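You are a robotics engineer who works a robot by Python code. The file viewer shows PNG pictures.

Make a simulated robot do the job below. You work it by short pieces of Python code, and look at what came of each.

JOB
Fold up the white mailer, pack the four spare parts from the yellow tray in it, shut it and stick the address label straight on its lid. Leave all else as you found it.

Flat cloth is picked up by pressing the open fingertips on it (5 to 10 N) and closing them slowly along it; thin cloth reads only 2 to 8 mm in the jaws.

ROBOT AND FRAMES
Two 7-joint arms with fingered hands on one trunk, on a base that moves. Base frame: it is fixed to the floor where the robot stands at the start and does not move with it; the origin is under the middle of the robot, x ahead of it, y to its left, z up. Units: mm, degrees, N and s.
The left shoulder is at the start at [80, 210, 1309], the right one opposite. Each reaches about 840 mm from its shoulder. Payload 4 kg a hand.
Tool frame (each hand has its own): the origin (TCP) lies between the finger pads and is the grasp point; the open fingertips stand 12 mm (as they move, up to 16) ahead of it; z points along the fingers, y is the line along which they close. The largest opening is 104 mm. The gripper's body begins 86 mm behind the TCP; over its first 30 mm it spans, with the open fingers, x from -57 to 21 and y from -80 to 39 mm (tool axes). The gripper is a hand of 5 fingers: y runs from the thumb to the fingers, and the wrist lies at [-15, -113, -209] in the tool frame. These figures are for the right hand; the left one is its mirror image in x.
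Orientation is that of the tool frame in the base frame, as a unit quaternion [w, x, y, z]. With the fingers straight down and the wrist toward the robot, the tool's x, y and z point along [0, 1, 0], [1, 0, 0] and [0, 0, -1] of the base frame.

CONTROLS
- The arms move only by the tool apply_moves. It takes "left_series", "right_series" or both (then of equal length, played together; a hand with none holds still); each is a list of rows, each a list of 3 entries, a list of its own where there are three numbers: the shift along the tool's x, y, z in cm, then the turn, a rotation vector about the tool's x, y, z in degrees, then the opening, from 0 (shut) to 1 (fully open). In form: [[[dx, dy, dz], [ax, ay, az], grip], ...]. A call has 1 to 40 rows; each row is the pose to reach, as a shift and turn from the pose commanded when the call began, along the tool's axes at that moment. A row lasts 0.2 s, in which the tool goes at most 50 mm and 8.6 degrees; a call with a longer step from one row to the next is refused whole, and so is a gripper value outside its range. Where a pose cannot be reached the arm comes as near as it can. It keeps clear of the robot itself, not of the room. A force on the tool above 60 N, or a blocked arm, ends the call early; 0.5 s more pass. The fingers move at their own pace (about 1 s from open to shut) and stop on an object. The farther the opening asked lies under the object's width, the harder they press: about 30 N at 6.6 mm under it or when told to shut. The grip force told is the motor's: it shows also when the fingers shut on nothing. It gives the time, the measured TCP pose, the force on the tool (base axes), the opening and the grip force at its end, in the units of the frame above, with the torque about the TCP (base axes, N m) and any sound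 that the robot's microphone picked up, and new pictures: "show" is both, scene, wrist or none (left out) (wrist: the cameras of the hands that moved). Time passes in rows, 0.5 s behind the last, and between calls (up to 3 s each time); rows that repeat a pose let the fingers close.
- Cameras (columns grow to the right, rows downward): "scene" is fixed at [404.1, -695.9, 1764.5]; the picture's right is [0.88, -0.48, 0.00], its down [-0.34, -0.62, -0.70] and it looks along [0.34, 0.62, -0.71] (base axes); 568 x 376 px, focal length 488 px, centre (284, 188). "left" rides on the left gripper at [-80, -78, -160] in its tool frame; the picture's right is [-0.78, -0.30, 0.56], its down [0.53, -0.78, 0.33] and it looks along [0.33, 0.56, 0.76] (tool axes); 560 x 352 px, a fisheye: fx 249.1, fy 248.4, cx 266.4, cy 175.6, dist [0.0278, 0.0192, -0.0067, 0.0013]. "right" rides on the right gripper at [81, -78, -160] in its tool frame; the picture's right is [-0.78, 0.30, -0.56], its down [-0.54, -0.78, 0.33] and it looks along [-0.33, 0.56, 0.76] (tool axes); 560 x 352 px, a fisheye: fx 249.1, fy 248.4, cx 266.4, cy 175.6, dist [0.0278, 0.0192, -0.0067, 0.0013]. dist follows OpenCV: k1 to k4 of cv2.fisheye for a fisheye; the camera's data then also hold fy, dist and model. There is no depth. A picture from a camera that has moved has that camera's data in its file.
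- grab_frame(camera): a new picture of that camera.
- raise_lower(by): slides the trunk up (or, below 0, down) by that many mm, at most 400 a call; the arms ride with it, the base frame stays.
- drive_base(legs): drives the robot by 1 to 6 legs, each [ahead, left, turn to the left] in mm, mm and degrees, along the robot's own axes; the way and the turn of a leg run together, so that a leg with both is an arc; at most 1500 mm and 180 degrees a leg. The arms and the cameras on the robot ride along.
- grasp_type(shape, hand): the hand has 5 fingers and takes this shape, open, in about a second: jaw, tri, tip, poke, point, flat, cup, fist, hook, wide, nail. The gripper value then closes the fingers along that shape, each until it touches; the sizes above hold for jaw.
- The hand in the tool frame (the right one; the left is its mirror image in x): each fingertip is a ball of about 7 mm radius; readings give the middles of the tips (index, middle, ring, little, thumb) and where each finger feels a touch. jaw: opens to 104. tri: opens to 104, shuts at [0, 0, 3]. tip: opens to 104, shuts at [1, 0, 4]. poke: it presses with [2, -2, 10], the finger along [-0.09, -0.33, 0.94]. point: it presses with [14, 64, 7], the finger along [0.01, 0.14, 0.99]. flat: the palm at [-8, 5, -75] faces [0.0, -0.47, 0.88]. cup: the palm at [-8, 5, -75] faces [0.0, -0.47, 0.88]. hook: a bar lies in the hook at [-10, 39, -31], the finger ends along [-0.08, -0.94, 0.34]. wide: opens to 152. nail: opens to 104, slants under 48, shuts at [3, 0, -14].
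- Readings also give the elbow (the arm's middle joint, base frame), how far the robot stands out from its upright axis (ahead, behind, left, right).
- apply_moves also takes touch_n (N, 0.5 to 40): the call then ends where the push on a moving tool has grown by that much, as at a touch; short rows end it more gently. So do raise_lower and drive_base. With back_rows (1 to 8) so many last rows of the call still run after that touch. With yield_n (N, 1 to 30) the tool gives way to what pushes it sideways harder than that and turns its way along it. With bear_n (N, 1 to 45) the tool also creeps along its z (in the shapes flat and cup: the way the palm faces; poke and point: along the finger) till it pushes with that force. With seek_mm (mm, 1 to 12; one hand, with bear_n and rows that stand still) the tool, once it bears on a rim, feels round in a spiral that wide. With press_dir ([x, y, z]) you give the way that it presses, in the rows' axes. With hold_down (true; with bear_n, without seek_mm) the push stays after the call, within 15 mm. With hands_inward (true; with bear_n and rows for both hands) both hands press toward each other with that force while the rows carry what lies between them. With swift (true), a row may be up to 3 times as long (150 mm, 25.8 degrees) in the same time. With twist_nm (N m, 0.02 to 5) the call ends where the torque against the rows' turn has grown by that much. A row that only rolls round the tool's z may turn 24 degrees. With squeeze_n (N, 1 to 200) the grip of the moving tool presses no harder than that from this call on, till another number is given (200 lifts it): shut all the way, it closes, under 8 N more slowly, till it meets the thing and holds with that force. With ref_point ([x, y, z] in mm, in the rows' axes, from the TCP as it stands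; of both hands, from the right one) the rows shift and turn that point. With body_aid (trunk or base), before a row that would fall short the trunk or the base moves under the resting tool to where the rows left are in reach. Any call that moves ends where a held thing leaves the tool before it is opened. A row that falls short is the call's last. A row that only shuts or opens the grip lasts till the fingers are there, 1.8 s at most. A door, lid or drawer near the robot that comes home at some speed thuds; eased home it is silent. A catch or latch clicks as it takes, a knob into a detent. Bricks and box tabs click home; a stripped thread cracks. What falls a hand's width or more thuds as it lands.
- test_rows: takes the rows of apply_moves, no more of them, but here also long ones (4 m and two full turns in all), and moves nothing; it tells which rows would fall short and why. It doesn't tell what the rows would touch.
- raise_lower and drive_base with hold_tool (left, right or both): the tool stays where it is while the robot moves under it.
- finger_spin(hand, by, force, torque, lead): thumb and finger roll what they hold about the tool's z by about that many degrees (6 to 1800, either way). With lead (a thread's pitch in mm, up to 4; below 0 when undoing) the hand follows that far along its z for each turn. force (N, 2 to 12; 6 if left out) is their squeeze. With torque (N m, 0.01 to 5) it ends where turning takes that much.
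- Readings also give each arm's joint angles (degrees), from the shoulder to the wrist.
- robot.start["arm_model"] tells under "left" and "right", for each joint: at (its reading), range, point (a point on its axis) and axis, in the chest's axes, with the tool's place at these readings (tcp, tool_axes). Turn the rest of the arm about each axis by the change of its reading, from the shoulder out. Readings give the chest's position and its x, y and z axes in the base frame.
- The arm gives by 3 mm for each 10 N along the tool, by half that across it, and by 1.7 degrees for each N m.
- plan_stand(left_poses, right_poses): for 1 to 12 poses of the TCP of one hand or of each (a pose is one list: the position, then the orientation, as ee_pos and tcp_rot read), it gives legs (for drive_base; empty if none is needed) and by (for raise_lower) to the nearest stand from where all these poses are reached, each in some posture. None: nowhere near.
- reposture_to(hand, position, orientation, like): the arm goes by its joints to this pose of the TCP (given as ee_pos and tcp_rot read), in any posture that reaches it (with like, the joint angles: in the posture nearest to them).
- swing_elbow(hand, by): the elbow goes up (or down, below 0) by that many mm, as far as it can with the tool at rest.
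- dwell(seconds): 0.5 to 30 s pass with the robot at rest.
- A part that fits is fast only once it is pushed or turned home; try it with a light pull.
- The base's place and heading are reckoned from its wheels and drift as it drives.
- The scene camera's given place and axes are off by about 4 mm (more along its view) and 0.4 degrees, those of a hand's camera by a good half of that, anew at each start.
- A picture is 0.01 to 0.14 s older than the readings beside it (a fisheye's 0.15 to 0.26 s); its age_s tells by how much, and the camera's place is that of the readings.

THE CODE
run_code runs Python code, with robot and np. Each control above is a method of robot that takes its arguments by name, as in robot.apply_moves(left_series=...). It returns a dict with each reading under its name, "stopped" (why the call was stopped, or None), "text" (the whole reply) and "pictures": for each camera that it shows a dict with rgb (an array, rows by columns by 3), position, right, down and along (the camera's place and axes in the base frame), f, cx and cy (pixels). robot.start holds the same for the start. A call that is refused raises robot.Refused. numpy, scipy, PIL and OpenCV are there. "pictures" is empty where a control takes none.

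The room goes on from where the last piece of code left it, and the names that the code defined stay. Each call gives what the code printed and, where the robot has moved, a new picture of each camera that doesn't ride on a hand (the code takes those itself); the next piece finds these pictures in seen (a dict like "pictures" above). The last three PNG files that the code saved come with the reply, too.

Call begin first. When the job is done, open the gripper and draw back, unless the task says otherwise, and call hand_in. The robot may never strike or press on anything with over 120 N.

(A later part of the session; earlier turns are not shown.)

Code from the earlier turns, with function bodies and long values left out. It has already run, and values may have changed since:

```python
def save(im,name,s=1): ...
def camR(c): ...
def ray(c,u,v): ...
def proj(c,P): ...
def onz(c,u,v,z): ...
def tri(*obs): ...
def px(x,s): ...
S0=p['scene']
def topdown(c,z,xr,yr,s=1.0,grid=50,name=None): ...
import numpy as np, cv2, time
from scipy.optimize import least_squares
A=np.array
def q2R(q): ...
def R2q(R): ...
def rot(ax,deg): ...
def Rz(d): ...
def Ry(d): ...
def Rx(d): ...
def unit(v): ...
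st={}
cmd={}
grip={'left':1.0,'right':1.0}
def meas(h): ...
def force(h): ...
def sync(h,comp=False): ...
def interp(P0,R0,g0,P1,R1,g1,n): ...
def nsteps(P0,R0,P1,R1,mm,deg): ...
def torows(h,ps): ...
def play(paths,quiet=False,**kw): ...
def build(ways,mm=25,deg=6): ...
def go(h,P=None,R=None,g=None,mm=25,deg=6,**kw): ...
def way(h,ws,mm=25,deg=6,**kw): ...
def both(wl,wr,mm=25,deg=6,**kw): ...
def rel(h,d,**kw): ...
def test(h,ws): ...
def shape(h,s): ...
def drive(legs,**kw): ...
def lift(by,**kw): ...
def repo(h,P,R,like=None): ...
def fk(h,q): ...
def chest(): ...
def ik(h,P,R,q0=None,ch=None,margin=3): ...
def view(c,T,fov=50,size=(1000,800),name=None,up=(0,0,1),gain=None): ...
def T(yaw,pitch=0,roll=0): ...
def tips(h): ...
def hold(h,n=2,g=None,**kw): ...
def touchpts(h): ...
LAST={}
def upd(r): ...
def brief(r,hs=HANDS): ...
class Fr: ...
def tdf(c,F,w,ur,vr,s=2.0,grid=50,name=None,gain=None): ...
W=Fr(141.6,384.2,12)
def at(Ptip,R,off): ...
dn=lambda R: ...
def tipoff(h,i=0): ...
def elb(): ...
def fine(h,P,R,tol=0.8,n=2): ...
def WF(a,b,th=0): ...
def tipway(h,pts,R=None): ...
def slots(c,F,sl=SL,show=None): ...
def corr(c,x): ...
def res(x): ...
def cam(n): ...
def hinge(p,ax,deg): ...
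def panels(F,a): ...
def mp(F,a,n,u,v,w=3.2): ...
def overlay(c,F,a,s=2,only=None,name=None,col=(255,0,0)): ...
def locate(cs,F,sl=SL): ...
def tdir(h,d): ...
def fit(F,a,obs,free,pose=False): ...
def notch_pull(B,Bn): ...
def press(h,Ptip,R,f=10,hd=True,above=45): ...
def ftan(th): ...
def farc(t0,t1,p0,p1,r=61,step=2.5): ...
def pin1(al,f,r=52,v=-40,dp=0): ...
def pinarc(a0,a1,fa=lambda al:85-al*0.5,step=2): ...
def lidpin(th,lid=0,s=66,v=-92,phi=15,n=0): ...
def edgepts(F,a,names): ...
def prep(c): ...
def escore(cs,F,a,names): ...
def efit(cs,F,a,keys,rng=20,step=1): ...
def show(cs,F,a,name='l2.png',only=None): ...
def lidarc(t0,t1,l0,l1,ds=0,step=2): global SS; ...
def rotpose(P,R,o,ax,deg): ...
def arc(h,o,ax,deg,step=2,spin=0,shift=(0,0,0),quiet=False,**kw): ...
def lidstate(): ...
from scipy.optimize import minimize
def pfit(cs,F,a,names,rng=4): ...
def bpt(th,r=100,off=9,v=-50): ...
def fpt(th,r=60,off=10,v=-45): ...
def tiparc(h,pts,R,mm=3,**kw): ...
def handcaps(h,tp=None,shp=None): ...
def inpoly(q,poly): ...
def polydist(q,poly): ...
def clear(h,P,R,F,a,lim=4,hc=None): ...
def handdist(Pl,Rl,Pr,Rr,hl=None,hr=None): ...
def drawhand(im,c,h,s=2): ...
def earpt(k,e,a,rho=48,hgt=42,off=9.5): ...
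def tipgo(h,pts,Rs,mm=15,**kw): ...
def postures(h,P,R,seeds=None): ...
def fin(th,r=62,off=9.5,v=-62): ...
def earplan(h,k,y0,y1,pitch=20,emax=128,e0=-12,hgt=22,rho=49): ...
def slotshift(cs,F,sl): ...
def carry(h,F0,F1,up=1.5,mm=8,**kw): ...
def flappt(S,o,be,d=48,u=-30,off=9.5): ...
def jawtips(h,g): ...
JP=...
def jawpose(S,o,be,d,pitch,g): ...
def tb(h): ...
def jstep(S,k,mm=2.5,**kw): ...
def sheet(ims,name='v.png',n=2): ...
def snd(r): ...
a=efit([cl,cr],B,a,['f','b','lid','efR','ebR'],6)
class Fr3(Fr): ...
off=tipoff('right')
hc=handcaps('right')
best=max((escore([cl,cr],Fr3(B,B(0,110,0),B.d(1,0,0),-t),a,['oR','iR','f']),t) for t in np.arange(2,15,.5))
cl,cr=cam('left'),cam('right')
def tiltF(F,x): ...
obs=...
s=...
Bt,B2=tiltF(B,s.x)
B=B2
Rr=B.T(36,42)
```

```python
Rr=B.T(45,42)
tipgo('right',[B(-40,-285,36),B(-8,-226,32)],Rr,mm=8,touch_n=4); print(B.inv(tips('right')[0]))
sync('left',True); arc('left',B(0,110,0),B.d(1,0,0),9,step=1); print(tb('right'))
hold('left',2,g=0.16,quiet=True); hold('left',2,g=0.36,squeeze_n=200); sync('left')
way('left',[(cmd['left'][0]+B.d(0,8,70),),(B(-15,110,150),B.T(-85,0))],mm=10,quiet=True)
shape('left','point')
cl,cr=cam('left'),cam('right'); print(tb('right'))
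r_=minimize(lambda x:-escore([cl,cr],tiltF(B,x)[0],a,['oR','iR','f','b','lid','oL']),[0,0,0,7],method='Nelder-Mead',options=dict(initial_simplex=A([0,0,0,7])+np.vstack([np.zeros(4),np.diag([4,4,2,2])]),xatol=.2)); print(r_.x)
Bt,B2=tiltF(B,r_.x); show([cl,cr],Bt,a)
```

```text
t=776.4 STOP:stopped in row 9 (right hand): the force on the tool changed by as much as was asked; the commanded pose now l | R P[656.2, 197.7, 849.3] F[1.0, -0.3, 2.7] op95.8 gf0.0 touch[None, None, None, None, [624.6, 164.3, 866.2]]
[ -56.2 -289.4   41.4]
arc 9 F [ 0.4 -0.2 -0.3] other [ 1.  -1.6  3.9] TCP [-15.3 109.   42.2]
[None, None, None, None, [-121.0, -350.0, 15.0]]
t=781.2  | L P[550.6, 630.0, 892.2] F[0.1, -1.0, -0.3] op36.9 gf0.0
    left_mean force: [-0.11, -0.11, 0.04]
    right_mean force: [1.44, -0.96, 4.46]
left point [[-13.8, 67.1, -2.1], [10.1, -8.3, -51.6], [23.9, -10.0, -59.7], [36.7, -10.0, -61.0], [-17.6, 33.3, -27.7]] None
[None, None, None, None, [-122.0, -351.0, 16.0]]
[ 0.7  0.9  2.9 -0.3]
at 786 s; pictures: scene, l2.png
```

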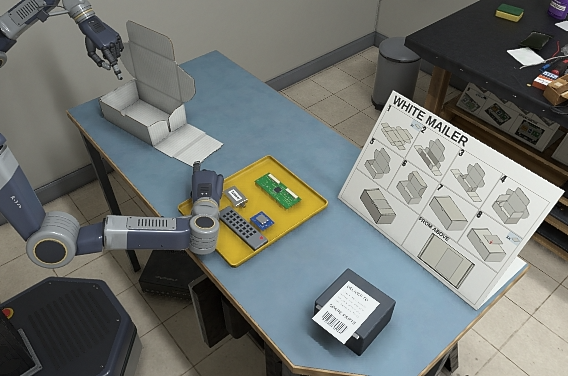

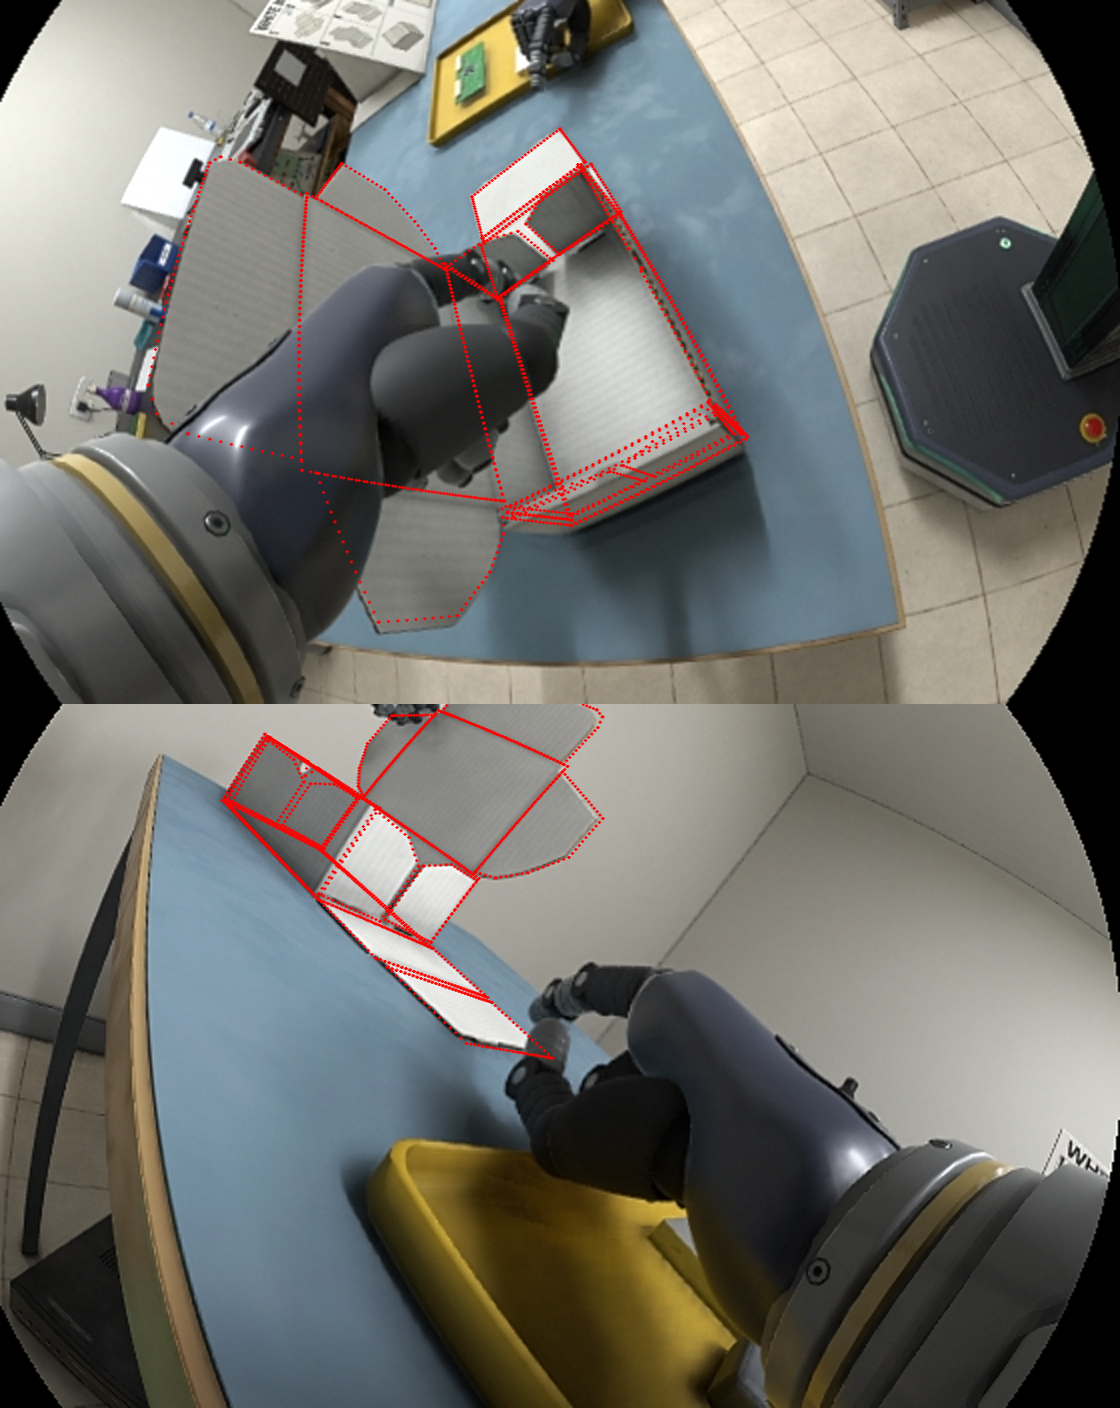

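```python
print('touch in tool',LAST.get('right_touch'))
sync('right',True); rel('right',[0,0,45],mm=10)
B=B2
class Halt(Exception): pass
def must(r):
    if r['stopped']: raise Halt(r['stopped'])
    return r
s_=cam('scene')
save(np.hstack([S0['rgb'][140:280,165:340],s_['rgb'][140:280,165:340]]),'v.png',4)
way('left',[(B(-12,104.5,140),B.T(-90,0))],quiet=True); shape('left','jaw'); hold('left',2,g=0.36,quiet=True)
cl,cr=cam('left'),cam('right'); B=pfit([cl,cr],B,a,['oR','iR','f','b','lid','oL'],4); show([cl,cr],B,a); print(B)
```

```text
touch in tool [None, None, None, None, [14.8, -21.2, -41.0]]
t=787.1  | R P[654.3, 199.9, 889.4] F[-0.2, -0.2, -0.5] op95.8 gf0.0
left jaw [[-5.9, 59.0, 2.9], [11.2, 55.6, 4.0], [27.0, 49.7, 1.7], [43.2, 48.6, -14.3], [-1.4, -57.9, 1.8]] None
pose shift [-0.   3.7 -0.4]
Fr(604.5,539.2,24.5)
at 790 s; pictures: scene, v.png, l2.png
```

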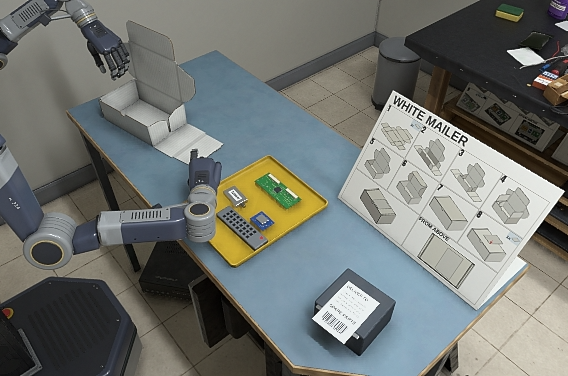

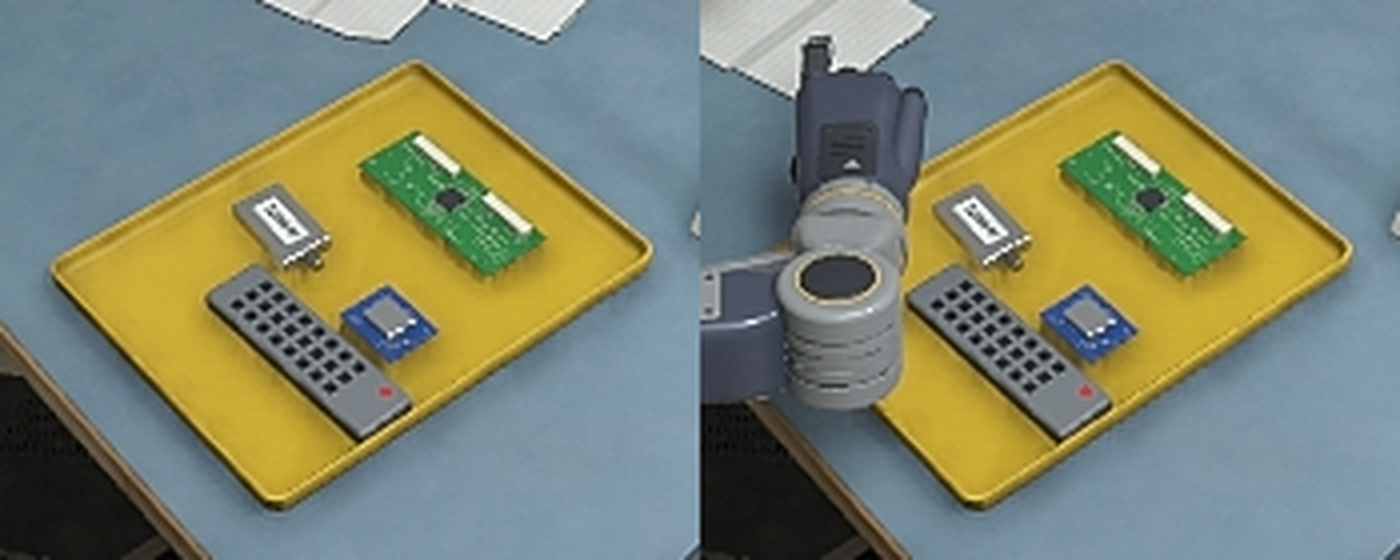

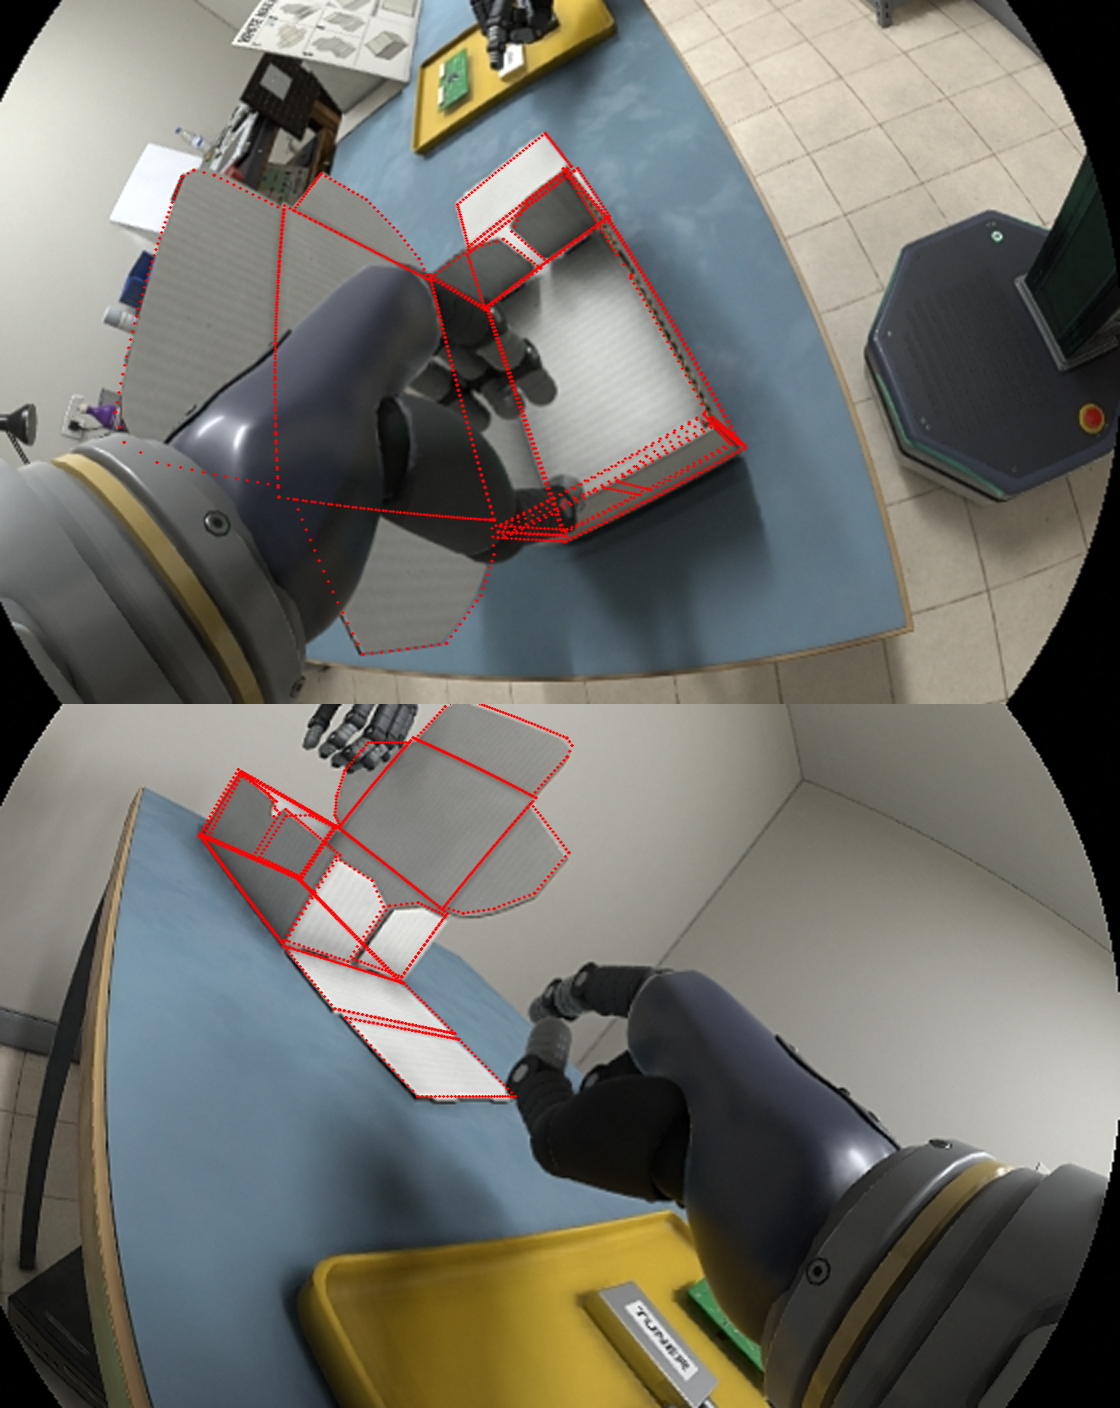

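```python
import inspect
_hc=handcaps
def handcaps(h,tp=None,shp=None):
    pts,rs,ns=_hc(h,tp,shp)
    if (shp or st[h+'_shape'])=='point':
        e=A([[16,-13,-50],[12,-24,-72],[20,2,-40.]]); 
        if h=='left': e[:,0]*=-1
        pts=np.vstack([pts,e]); rs=np.r_[rs,12,15,10]; ns=ns+['t1']*3
    return pts,rs,ns
fine('left',B(-12,104.5,100),B.T(-90,0)); must(go('left',B(-12,104.5,42),mm=6,touch_n=4))
hold('left',3,g=0.0,squeeze_n=22); print(tb('left'))
Bn=WF(455,45,-9); sync('left',True); must(carry('left',B,Bn,up=1.0)); B=Bn
sync('left',True); arc('left',B(0,110,0),B.d(1,0,0),-23,step=1.5)
cl,cr=cam('left'),cam('right')
def tfit(cs,F,x0s,names=['oR','iR','f','b','lid','oL','tuck']):
    best=None
    for x0 in x0s:
        r_=minimize(lambda x:-escore(cs,tiltF(F,x)[0],a,names),x0,method='Nelder-Mead',options=dict(initial_simplex=A(x0,float)+np.vstack([np.zeros(4),np.diag([4,4,2,2])]),xatol=.3,fatol=2))
        if best is None or r_.fun<best.fun: best=r_
    print(best.x,-best.fun); return tiltF(F,best.x)
Bt,B2=tfit([cl,cr],B,[(2*t,6,t,k) for t in (3,6,9,12) for k in (12,15,18)]); show([cl,cr],Bt,a)
```

```text
t=794.5  | L P[549.1, 630.3, 893.0] F[-0.1, -1.1, 0.6] op39.0 gf0.2
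t=796.7  | L P[549.0, 630.1, 892.9] F[-0.9, -1.2, -0.5] op3.6 gf22.3 touch[[544.5, 626.1, 888.9], [558.7, 633.1, 888.9], [573.0, 639.8, 893.9], [587.4, 647.8, 904.2], [545.7, 637.3, 890.8]]
    left_mean force: [-0.02, -0.06, 0.1]
    right_mean force: [-0.03, 0.11, -0.07]
[[-18.0, 104.0, 39.0], [-3.0, 104.0, 39.0], [13.0, 105.0, 44.0], [30.0, 106.0, 54.0], [-13.0, 114.0, 41.0]]
t=799.7  | L P[559.6, 626.6, 892.7] F[-0.8, -0.4, 0.6] op2.8 gf22.1 touch[[556.2, 623.0, 888.7], [569.7, 626.0, 889.6], [585.4, 630.7, 893.8], None, [560.7, 633.6, 891.0]]
arc -23 F [-3.5  0.4  4.8] other [0.  0.2 0.2] TCP [-13.1 120.5  42.6]
[19.3  0.9  9.5 14.1] 3648.091775972102
at 804 s; pictures: scene, l2.png
```

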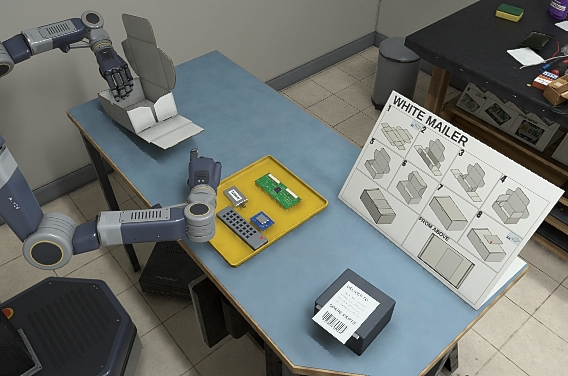

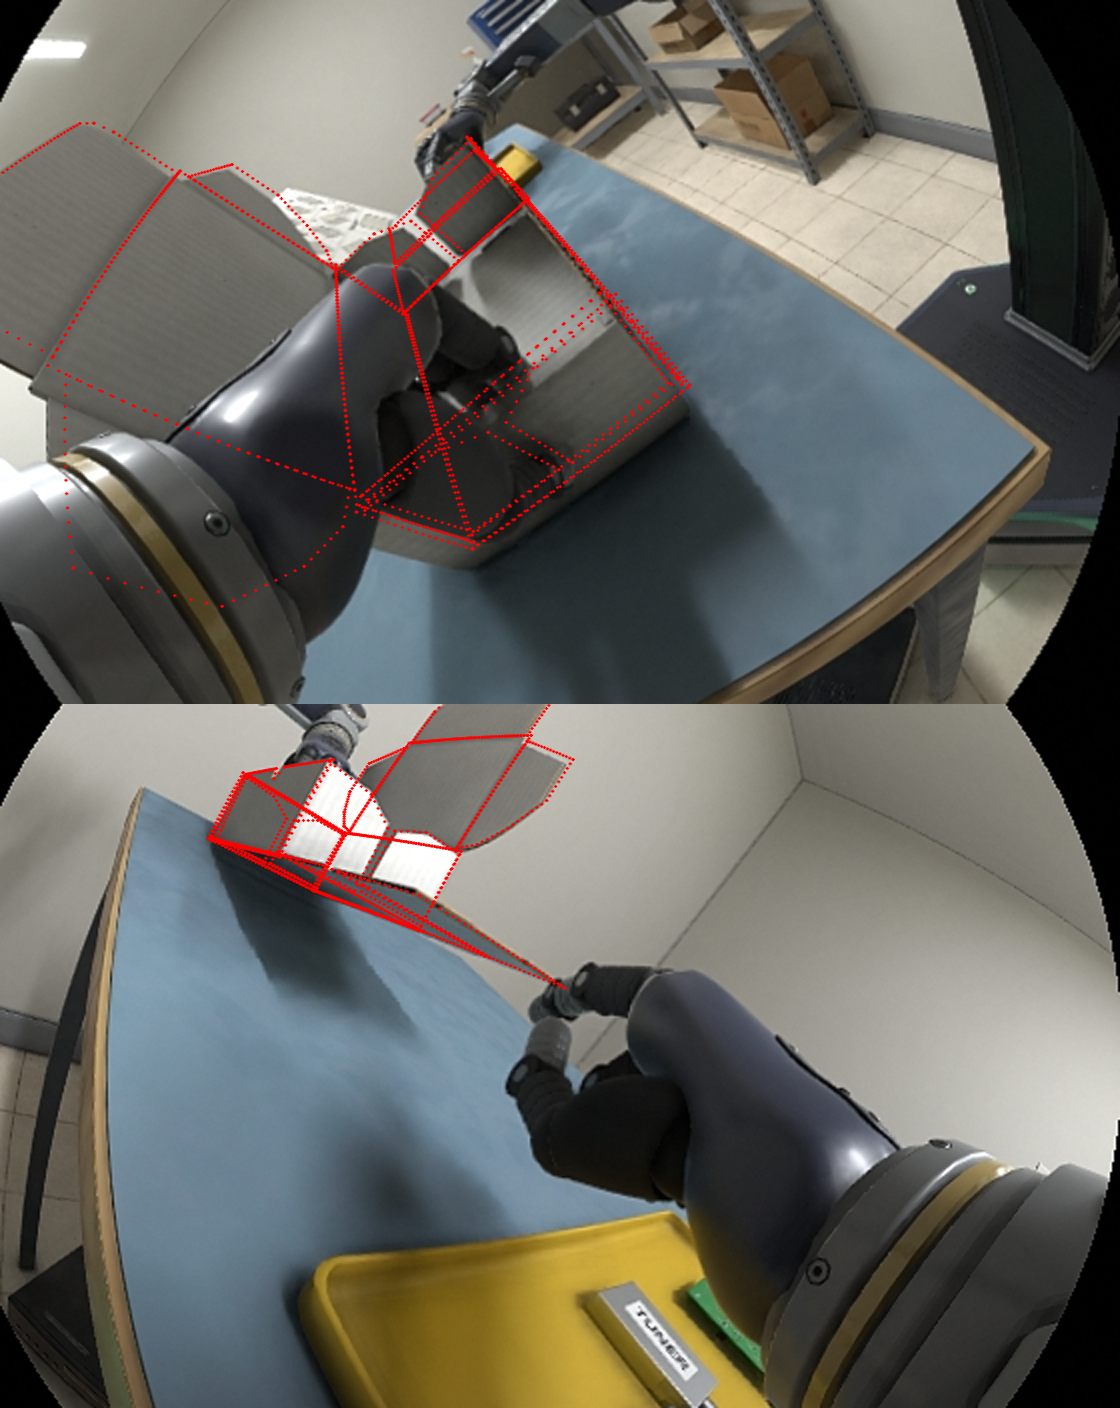

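```python
B=Fr(*B2(0,7)[:2],B2.th); Bt=Fr3(B,B(0,110,0),B.d(1,0,0),-14); print(B,W.inv(B.o))
Rr=B.T(50,32); hc=handcaps('right'); off=tipoff('right')
def overtray(h,P,R,hc):
    X=W.inv(P+hc[0]@R.T); m=(X[:,1]<-310+hc[1])&(X[:,0]>350-hc[1]); return None if not m.any() else round(float((X[m,2]-hc[1][m]).min()))
for p_ in (B(-35,-290,50),B(-8,-228,44)): P=at(p_,Rr,off); print(clear('right',P,Rr,Bt,a,8,hc=hc),overtray('right',P,Rr,hc),round(ik('right',P,Rr)[1],1))
must(tipgo('right',[B(-40,-300,75),B(-35,-290,50),B(-8,-228,44)],Rr,mm=8,touch_n=4)); print(B.inv(tips('right')[0]))
sync('left',True); arc('left',B(0,110,0),B.d(1,0,0),8,step=1); print(tb('right'))
cl,cr=cam('left'),cam('right'); save(np.vstack([cl['rgb'],cr['rgb']]),'l2.png',2)
```

```text
Fr(595.0,531.5,12.5) [474.1  49.9   0. ]
{} 40 0.0
{'iR:f00': 3, 'iR:f01': 4} 56 0.0
[  -6.4 -227.    44.6]
arc 8 F [ 0.4 -0.2  2.1] other [ 0.2 -0.   0. ] TCP [-10.2 112.   43.5]
None
at 812 s; pictures: scene, l2.png
```

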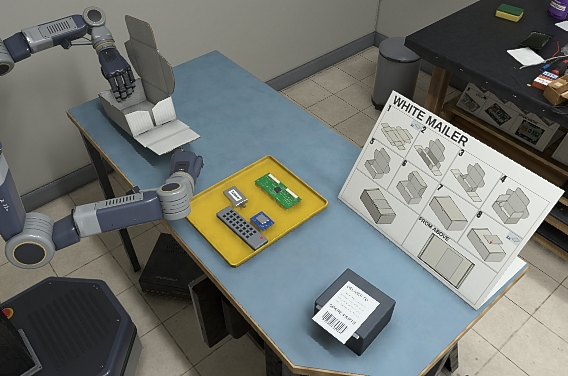

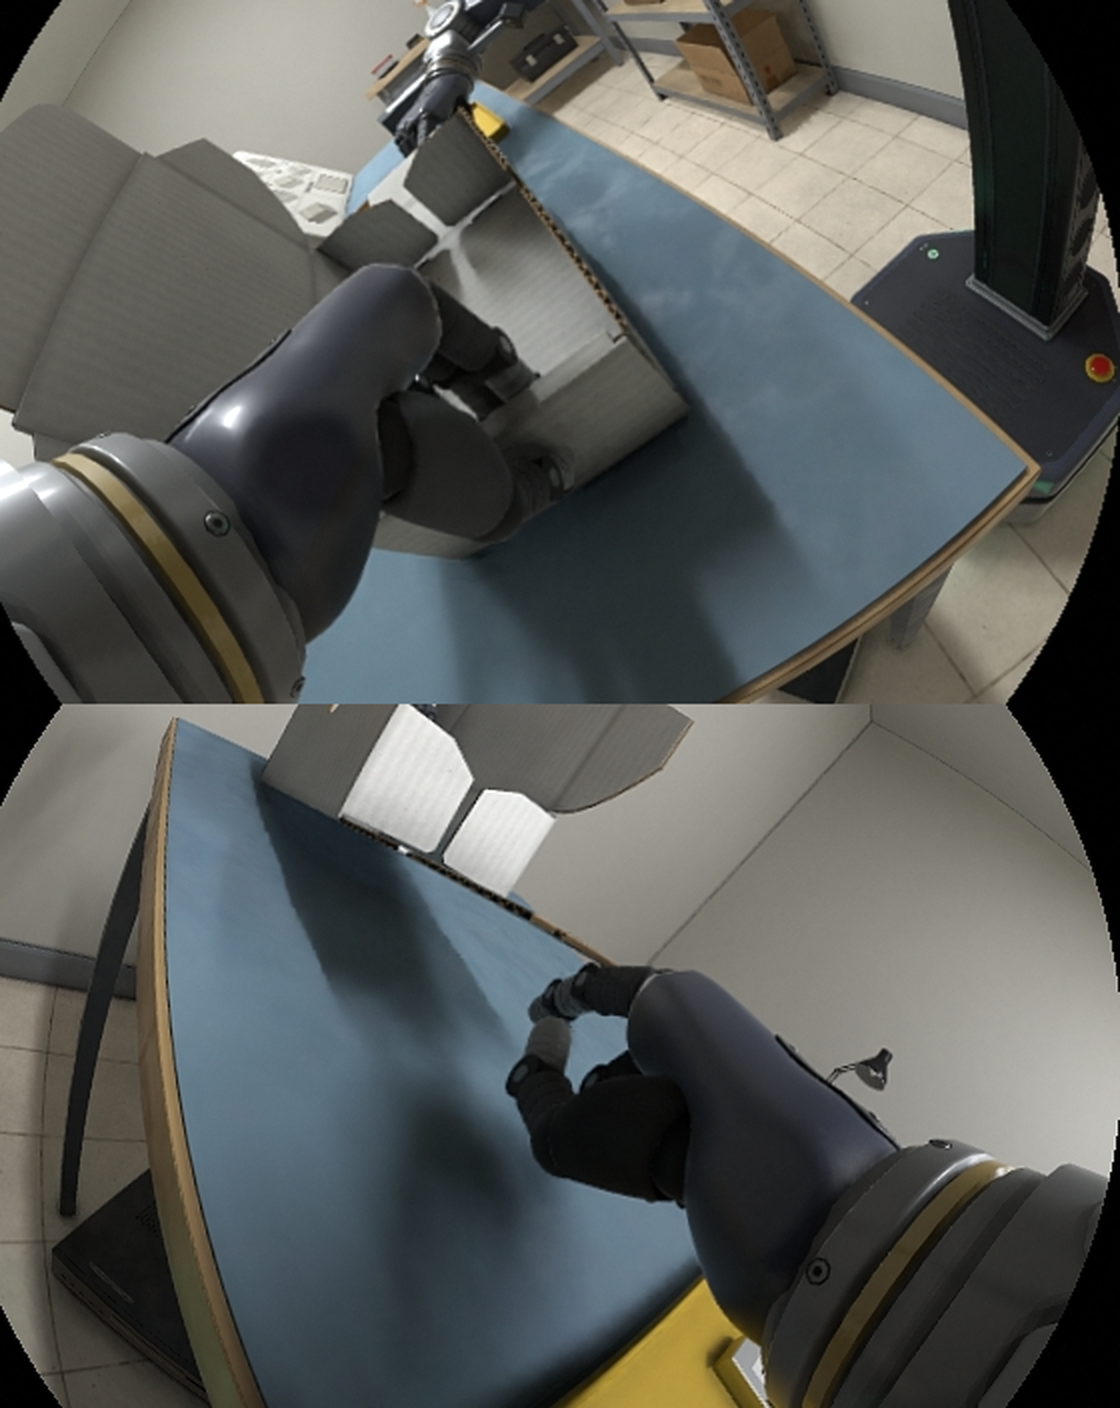

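```python
arc('left',B(0,110,0),B.d(1,0,0),5,step=1)
hold('left',2,g=0.16,quiet=True); hold('left',2,g=0.36,squeeze_n=200); sync('left')
way('left',[(cmd['left'][0]+B.d(0,10,70),),(B(-15,110,155),B.T(-85,0))],mm=10,quiet=True)
shape('left','point'); hold('left',2,quiet=True)
cl,cr=cam('left'),cam('right'); print(tb('right'))
Bt,B2=tfit([cl,cr],B,[(0,0,t,k) for t in (-3,0,3) for k in (7,10,13)]); show([cl,cr],Bt,a)
```

```text
arc 5 F [0.6 1.2 1.8] other [ 0.3 -0.1 -0.5] TCP [-11.  109.2  42.5]
t=816.5  | L P[559.8, 635.2, 890.4] F[0.0, 0.0, 0.4] op36.2 gf0.2
    left_mean force: [0.06, 0.18, 0.22]
    right_mean force: [-0.06, -0.36, 0.01]
left point [[-13.8, 64.6, -2.1], [9.4, -7.6, -56.3], [25.7, -10.2, -60.1], [38.3, -10.3, -62.3], [-18.3, 33.1, -25.1]] None
None
[-2.7 -0.5 -2.8  9.8] 3622.1301020418296
at 822 s; pictures: scene, l2.png
```

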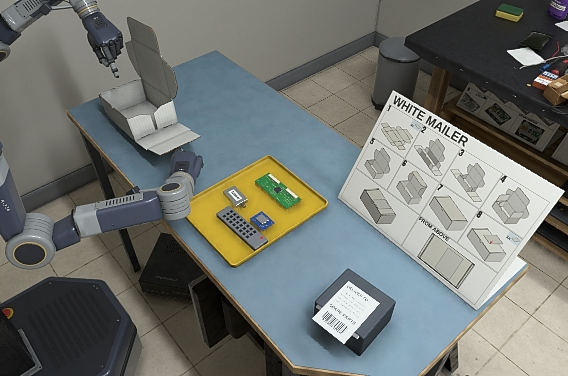

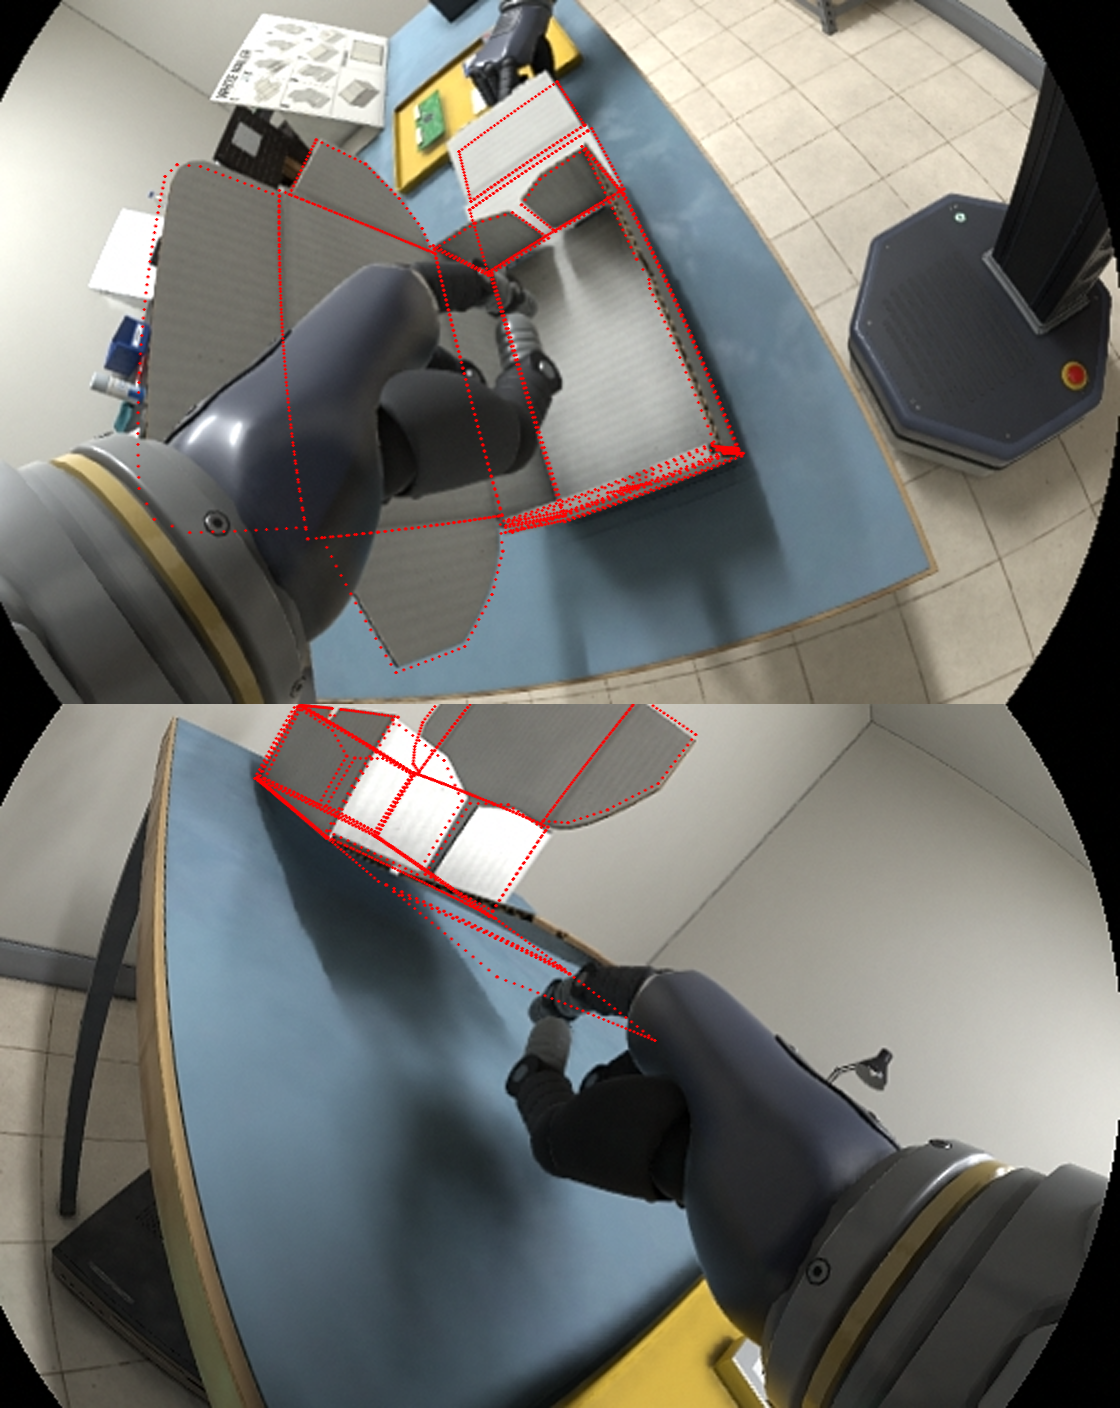

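```python
B=B2
sync('right'); rel('right',B.d(0,7,-3),mm=3,quiet=True)
Rl=B.T(-85,0); print(clear('left',at(B(-5,8,10),Rl,tipoff('left')),Rl,B,a,8))
must(tipgo('left',[B(-5,8,130),B(-5,8,45)],Rl,mm=10))
fine('left',at(B(-5,8,40),Rl,tipoff('left')),Rl)
rel('left',[0,0,-36],mm=2,touch_n=5); hold('left',5,bear_n=18,press_dir=dn(Rl),hold_down=True)
cl,cr=cam('left'),cam('right'); B=pfit([cl,cr],B,a,['f','b','lid','oL','efR','ebR'],6)
best=max((escore([cl,cr],B,{**a,'oR':o,'sR':be/2,'iR':be/2},['oR','iR']),o,be) for o in range(5,40,2) for be in range(0,40,3)); print(best,B,tb('right'))
a.update(oR=best[1],sR=best[2]/2,iR=best[2]/2); show([cl,cr],B,a)
```

```text
{'base:f02': -1, 'lid:palm': 8, 'lid:f30': 8, 'efL:t0': 8, 'efL:t1': 5, 'oL:t0': 5, 'oL:t1': -1, 'sL:f32': 8, 'sL:t0': -2, 'sL:t1': -8, 'iL:f22': 8, 'iL:f32': 8, 'iL:t0': -2, 'iL:t1': -8, 'table:f02': 2}
t=831.9 STOP:stopped in row 18 (left hand): the force on the tool changed by as much as was asked; the commanded pose now l | L P[586.3, 600.4, 859.3] F[0.1, -0.6, 2.6] op96.2 gf0.1 touch[[588.8, 537.2, 853.3], None, None, None, None]
t=833.2  | L P[587.2, 600.6, 856.6] F[-0.1, 1.9, 18.3] op96.2 gf0.1 touch[[588.1, 532.6, 853.3], None, None, None, [570.1, 630.3, 923.4]]
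    left_mean force: [-0.42, 1.08, 13.56]
    left_still pressing with: 18
    right_mean force: [-0.04, -0.69, -0.51]
pose shift [-1.5 -3.5 -0.7]
(np.float64(916.5924812733626), 21, 18) Fr(591.5,526.8,9.0) [[-5.0, -234.0, 73.0], None, None, None, None]
at 833 s; pictures: scene, l2.png
```

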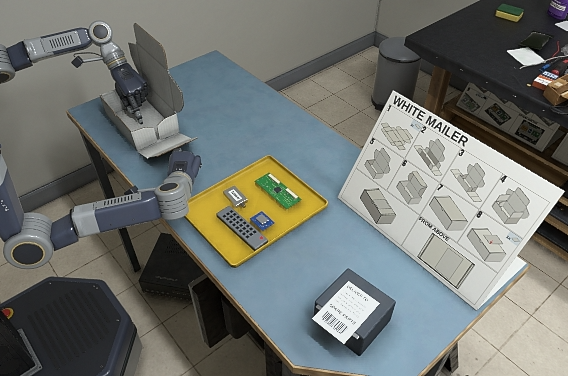

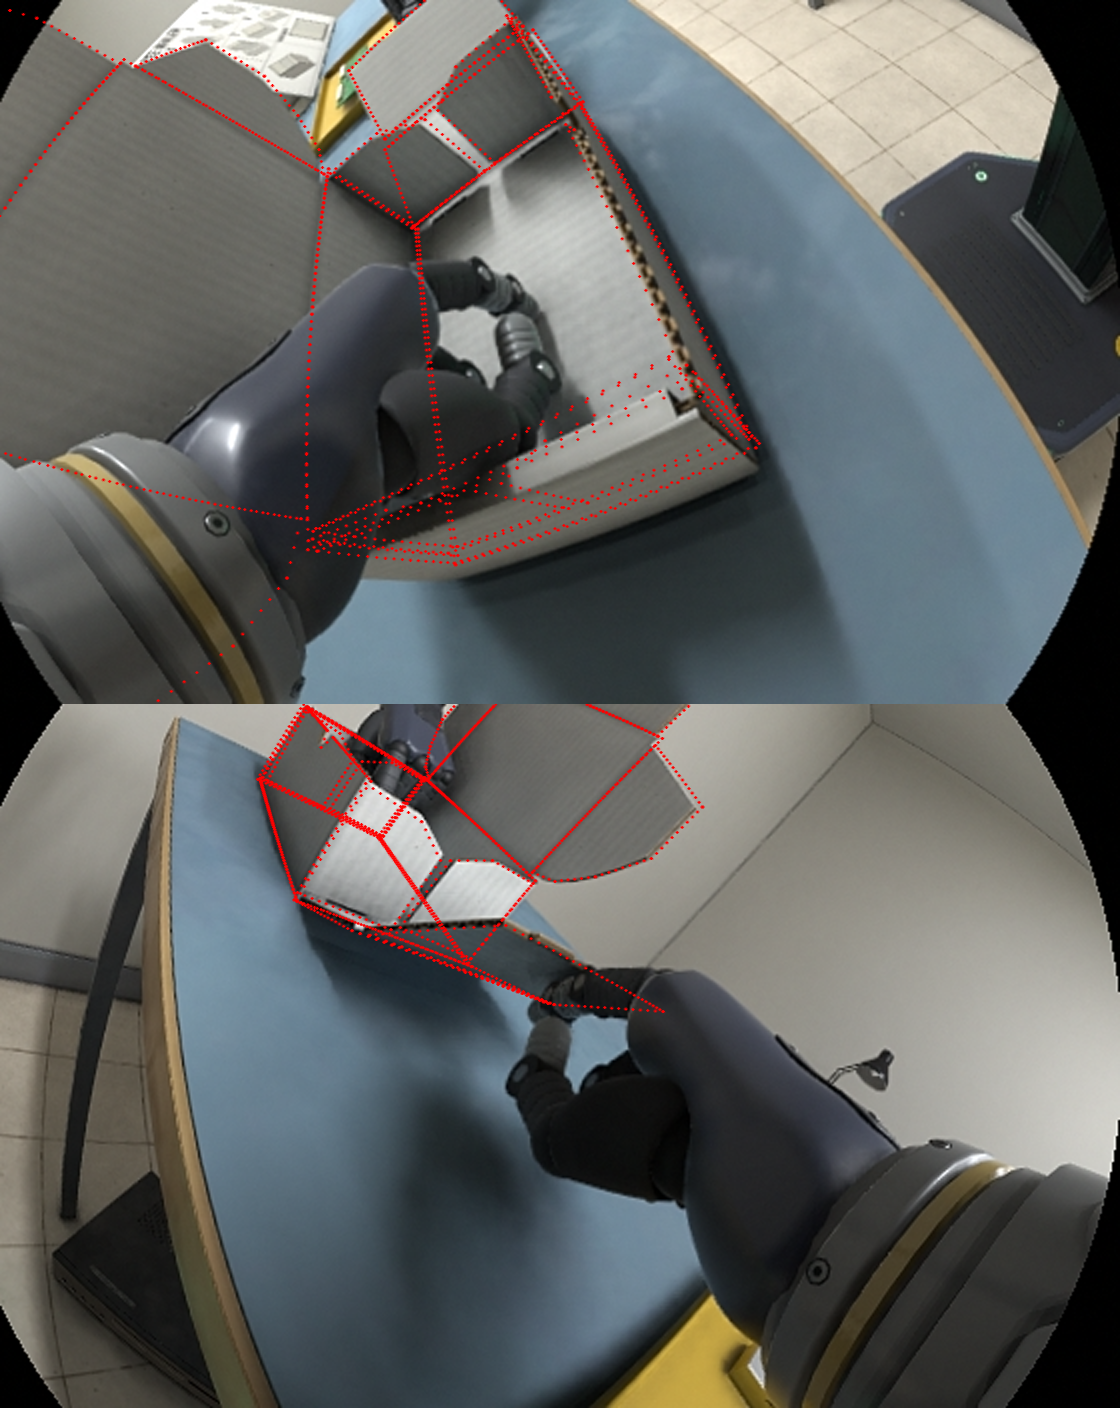

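```python
import inspect
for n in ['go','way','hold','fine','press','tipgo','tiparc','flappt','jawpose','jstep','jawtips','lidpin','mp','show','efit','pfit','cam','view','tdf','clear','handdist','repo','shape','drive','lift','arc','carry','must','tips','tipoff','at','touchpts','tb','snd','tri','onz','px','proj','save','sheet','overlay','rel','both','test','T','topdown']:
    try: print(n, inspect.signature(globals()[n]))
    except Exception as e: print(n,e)
print(JP); print(a); print(B.__dict__)
for h in ['left','right']: print(h, cmd[h][0].round(1), B.inv(cmd[h][0]).round(1), grip[h])
cs=[cam(n) for n in ['scene','left','right']]
for c,n in zip(cs,['s','l','r']): save(c,n+'.png') if False else None
show(cs,B,a)
```

```text
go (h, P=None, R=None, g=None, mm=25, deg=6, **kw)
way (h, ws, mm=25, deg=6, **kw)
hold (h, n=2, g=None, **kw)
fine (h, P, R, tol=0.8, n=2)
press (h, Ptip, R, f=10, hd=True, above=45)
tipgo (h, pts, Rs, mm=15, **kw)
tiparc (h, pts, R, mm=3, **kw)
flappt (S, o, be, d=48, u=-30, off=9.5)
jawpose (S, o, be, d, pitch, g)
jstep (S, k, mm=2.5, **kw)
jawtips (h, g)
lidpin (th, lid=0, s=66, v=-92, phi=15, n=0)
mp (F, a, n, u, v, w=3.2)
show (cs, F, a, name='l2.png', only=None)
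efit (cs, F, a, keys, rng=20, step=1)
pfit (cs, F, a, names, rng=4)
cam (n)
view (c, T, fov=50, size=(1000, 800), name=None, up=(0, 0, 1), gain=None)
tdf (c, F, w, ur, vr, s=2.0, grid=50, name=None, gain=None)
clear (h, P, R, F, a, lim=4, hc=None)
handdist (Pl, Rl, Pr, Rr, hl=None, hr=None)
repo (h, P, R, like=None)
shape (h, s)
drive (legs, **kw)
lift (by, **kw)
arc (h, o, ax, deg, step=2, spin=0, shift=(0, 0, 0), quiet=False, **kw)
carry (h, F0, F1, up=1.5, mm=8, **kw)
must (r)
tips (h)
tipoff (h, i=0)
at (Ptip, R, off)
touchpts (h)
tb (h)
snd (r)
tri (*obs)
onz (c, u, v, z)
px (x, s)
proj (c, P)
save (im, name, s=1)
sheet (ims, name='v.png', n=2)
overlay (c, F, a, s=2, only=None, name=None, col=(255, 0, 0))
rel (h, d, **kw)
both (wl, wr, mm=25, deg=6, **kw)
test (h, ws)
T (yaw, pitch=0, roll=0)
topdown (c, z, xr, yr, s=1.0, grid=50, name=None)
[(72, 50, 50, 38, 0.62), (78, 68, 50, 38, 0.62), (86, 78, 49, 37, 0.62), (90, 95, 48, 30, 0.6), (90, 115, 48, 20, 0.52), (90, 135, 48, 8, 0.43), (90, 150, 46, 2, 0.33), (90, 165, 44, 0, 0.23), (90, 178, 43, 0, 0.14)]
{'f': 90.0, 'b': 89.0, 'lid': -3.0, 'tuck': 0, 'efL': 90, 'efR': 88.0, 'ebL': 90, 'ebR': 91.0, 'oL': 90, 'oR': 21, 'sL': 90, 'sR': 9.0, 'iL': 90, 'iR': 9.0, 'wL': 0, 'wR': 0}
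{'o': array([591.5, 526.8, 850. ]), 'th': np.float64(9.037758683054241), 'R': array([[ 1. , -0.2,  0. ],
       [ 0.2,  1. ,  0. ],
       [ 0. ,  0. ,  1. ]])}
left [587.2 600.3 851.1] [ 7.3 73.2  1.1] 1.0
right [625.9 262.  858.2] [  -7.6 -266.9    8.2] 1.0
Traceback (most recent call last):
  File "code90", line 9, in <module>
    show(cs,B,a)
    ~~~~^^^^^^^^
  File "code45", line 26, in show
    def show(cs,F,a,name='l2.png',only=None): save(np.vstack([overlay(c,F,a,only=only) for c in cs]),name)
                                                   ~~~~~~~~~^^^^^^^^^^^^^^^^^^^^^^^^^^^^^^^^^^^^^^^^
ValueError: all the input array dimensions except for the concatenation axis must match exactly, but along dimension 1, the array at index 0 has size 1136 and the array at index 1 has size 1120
at 833 s; pictures: none, as the robot has not moved
```

```python
show(cs[1:],B,a)
save(cs[0]['rgb'],'s.png',2)
import dis
print(flappt('R',21,18), B.inv(flappt('R',21,18)))
print([ (k,type(v)) for k,v in cs[1].items()])
for h in ['left','right']: print(h, np.array([B.inv(t) for t in tips(h)]).round(1))
```

```text
[597.6 297.3 904.9] [ -30.  -227.6   54.9]
[('position', <class 'numpy.ndarray'>), ('right', <class 'numpy.ndarray'>), ('down', <class 'numpy.ndarray'>), ('along', <class 'numpy.ndarray'>), ('f', <class 'float'>), ('cx', <class 'float'>), ('cy', <class 'float'>), ('fy', <class 'float'>), ('dist', <class 'numpy.ndarray'>), ('model', <class 'str'>), ('age_s', <class 'float'>), ('rgb', <class 'numpy.ndarray'>)]
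left [[-0.8 10.   8.2]
 [17.3 82.7 64.5]
 [29.6 87.2 68.8]
 [41.8 88.  74.1]
 [-7.3 42.  34.6]]
right [[  10.3 -217.9   41.5]
 [ -23.9 -303.5   54.4]
 [ -13.7 -315.9   56.1]
 [  -5.5 -324.4   60.6]
 [ -16.8 -247.1   48. ]]
at 833 s; pictures: l2.png, s.png
```

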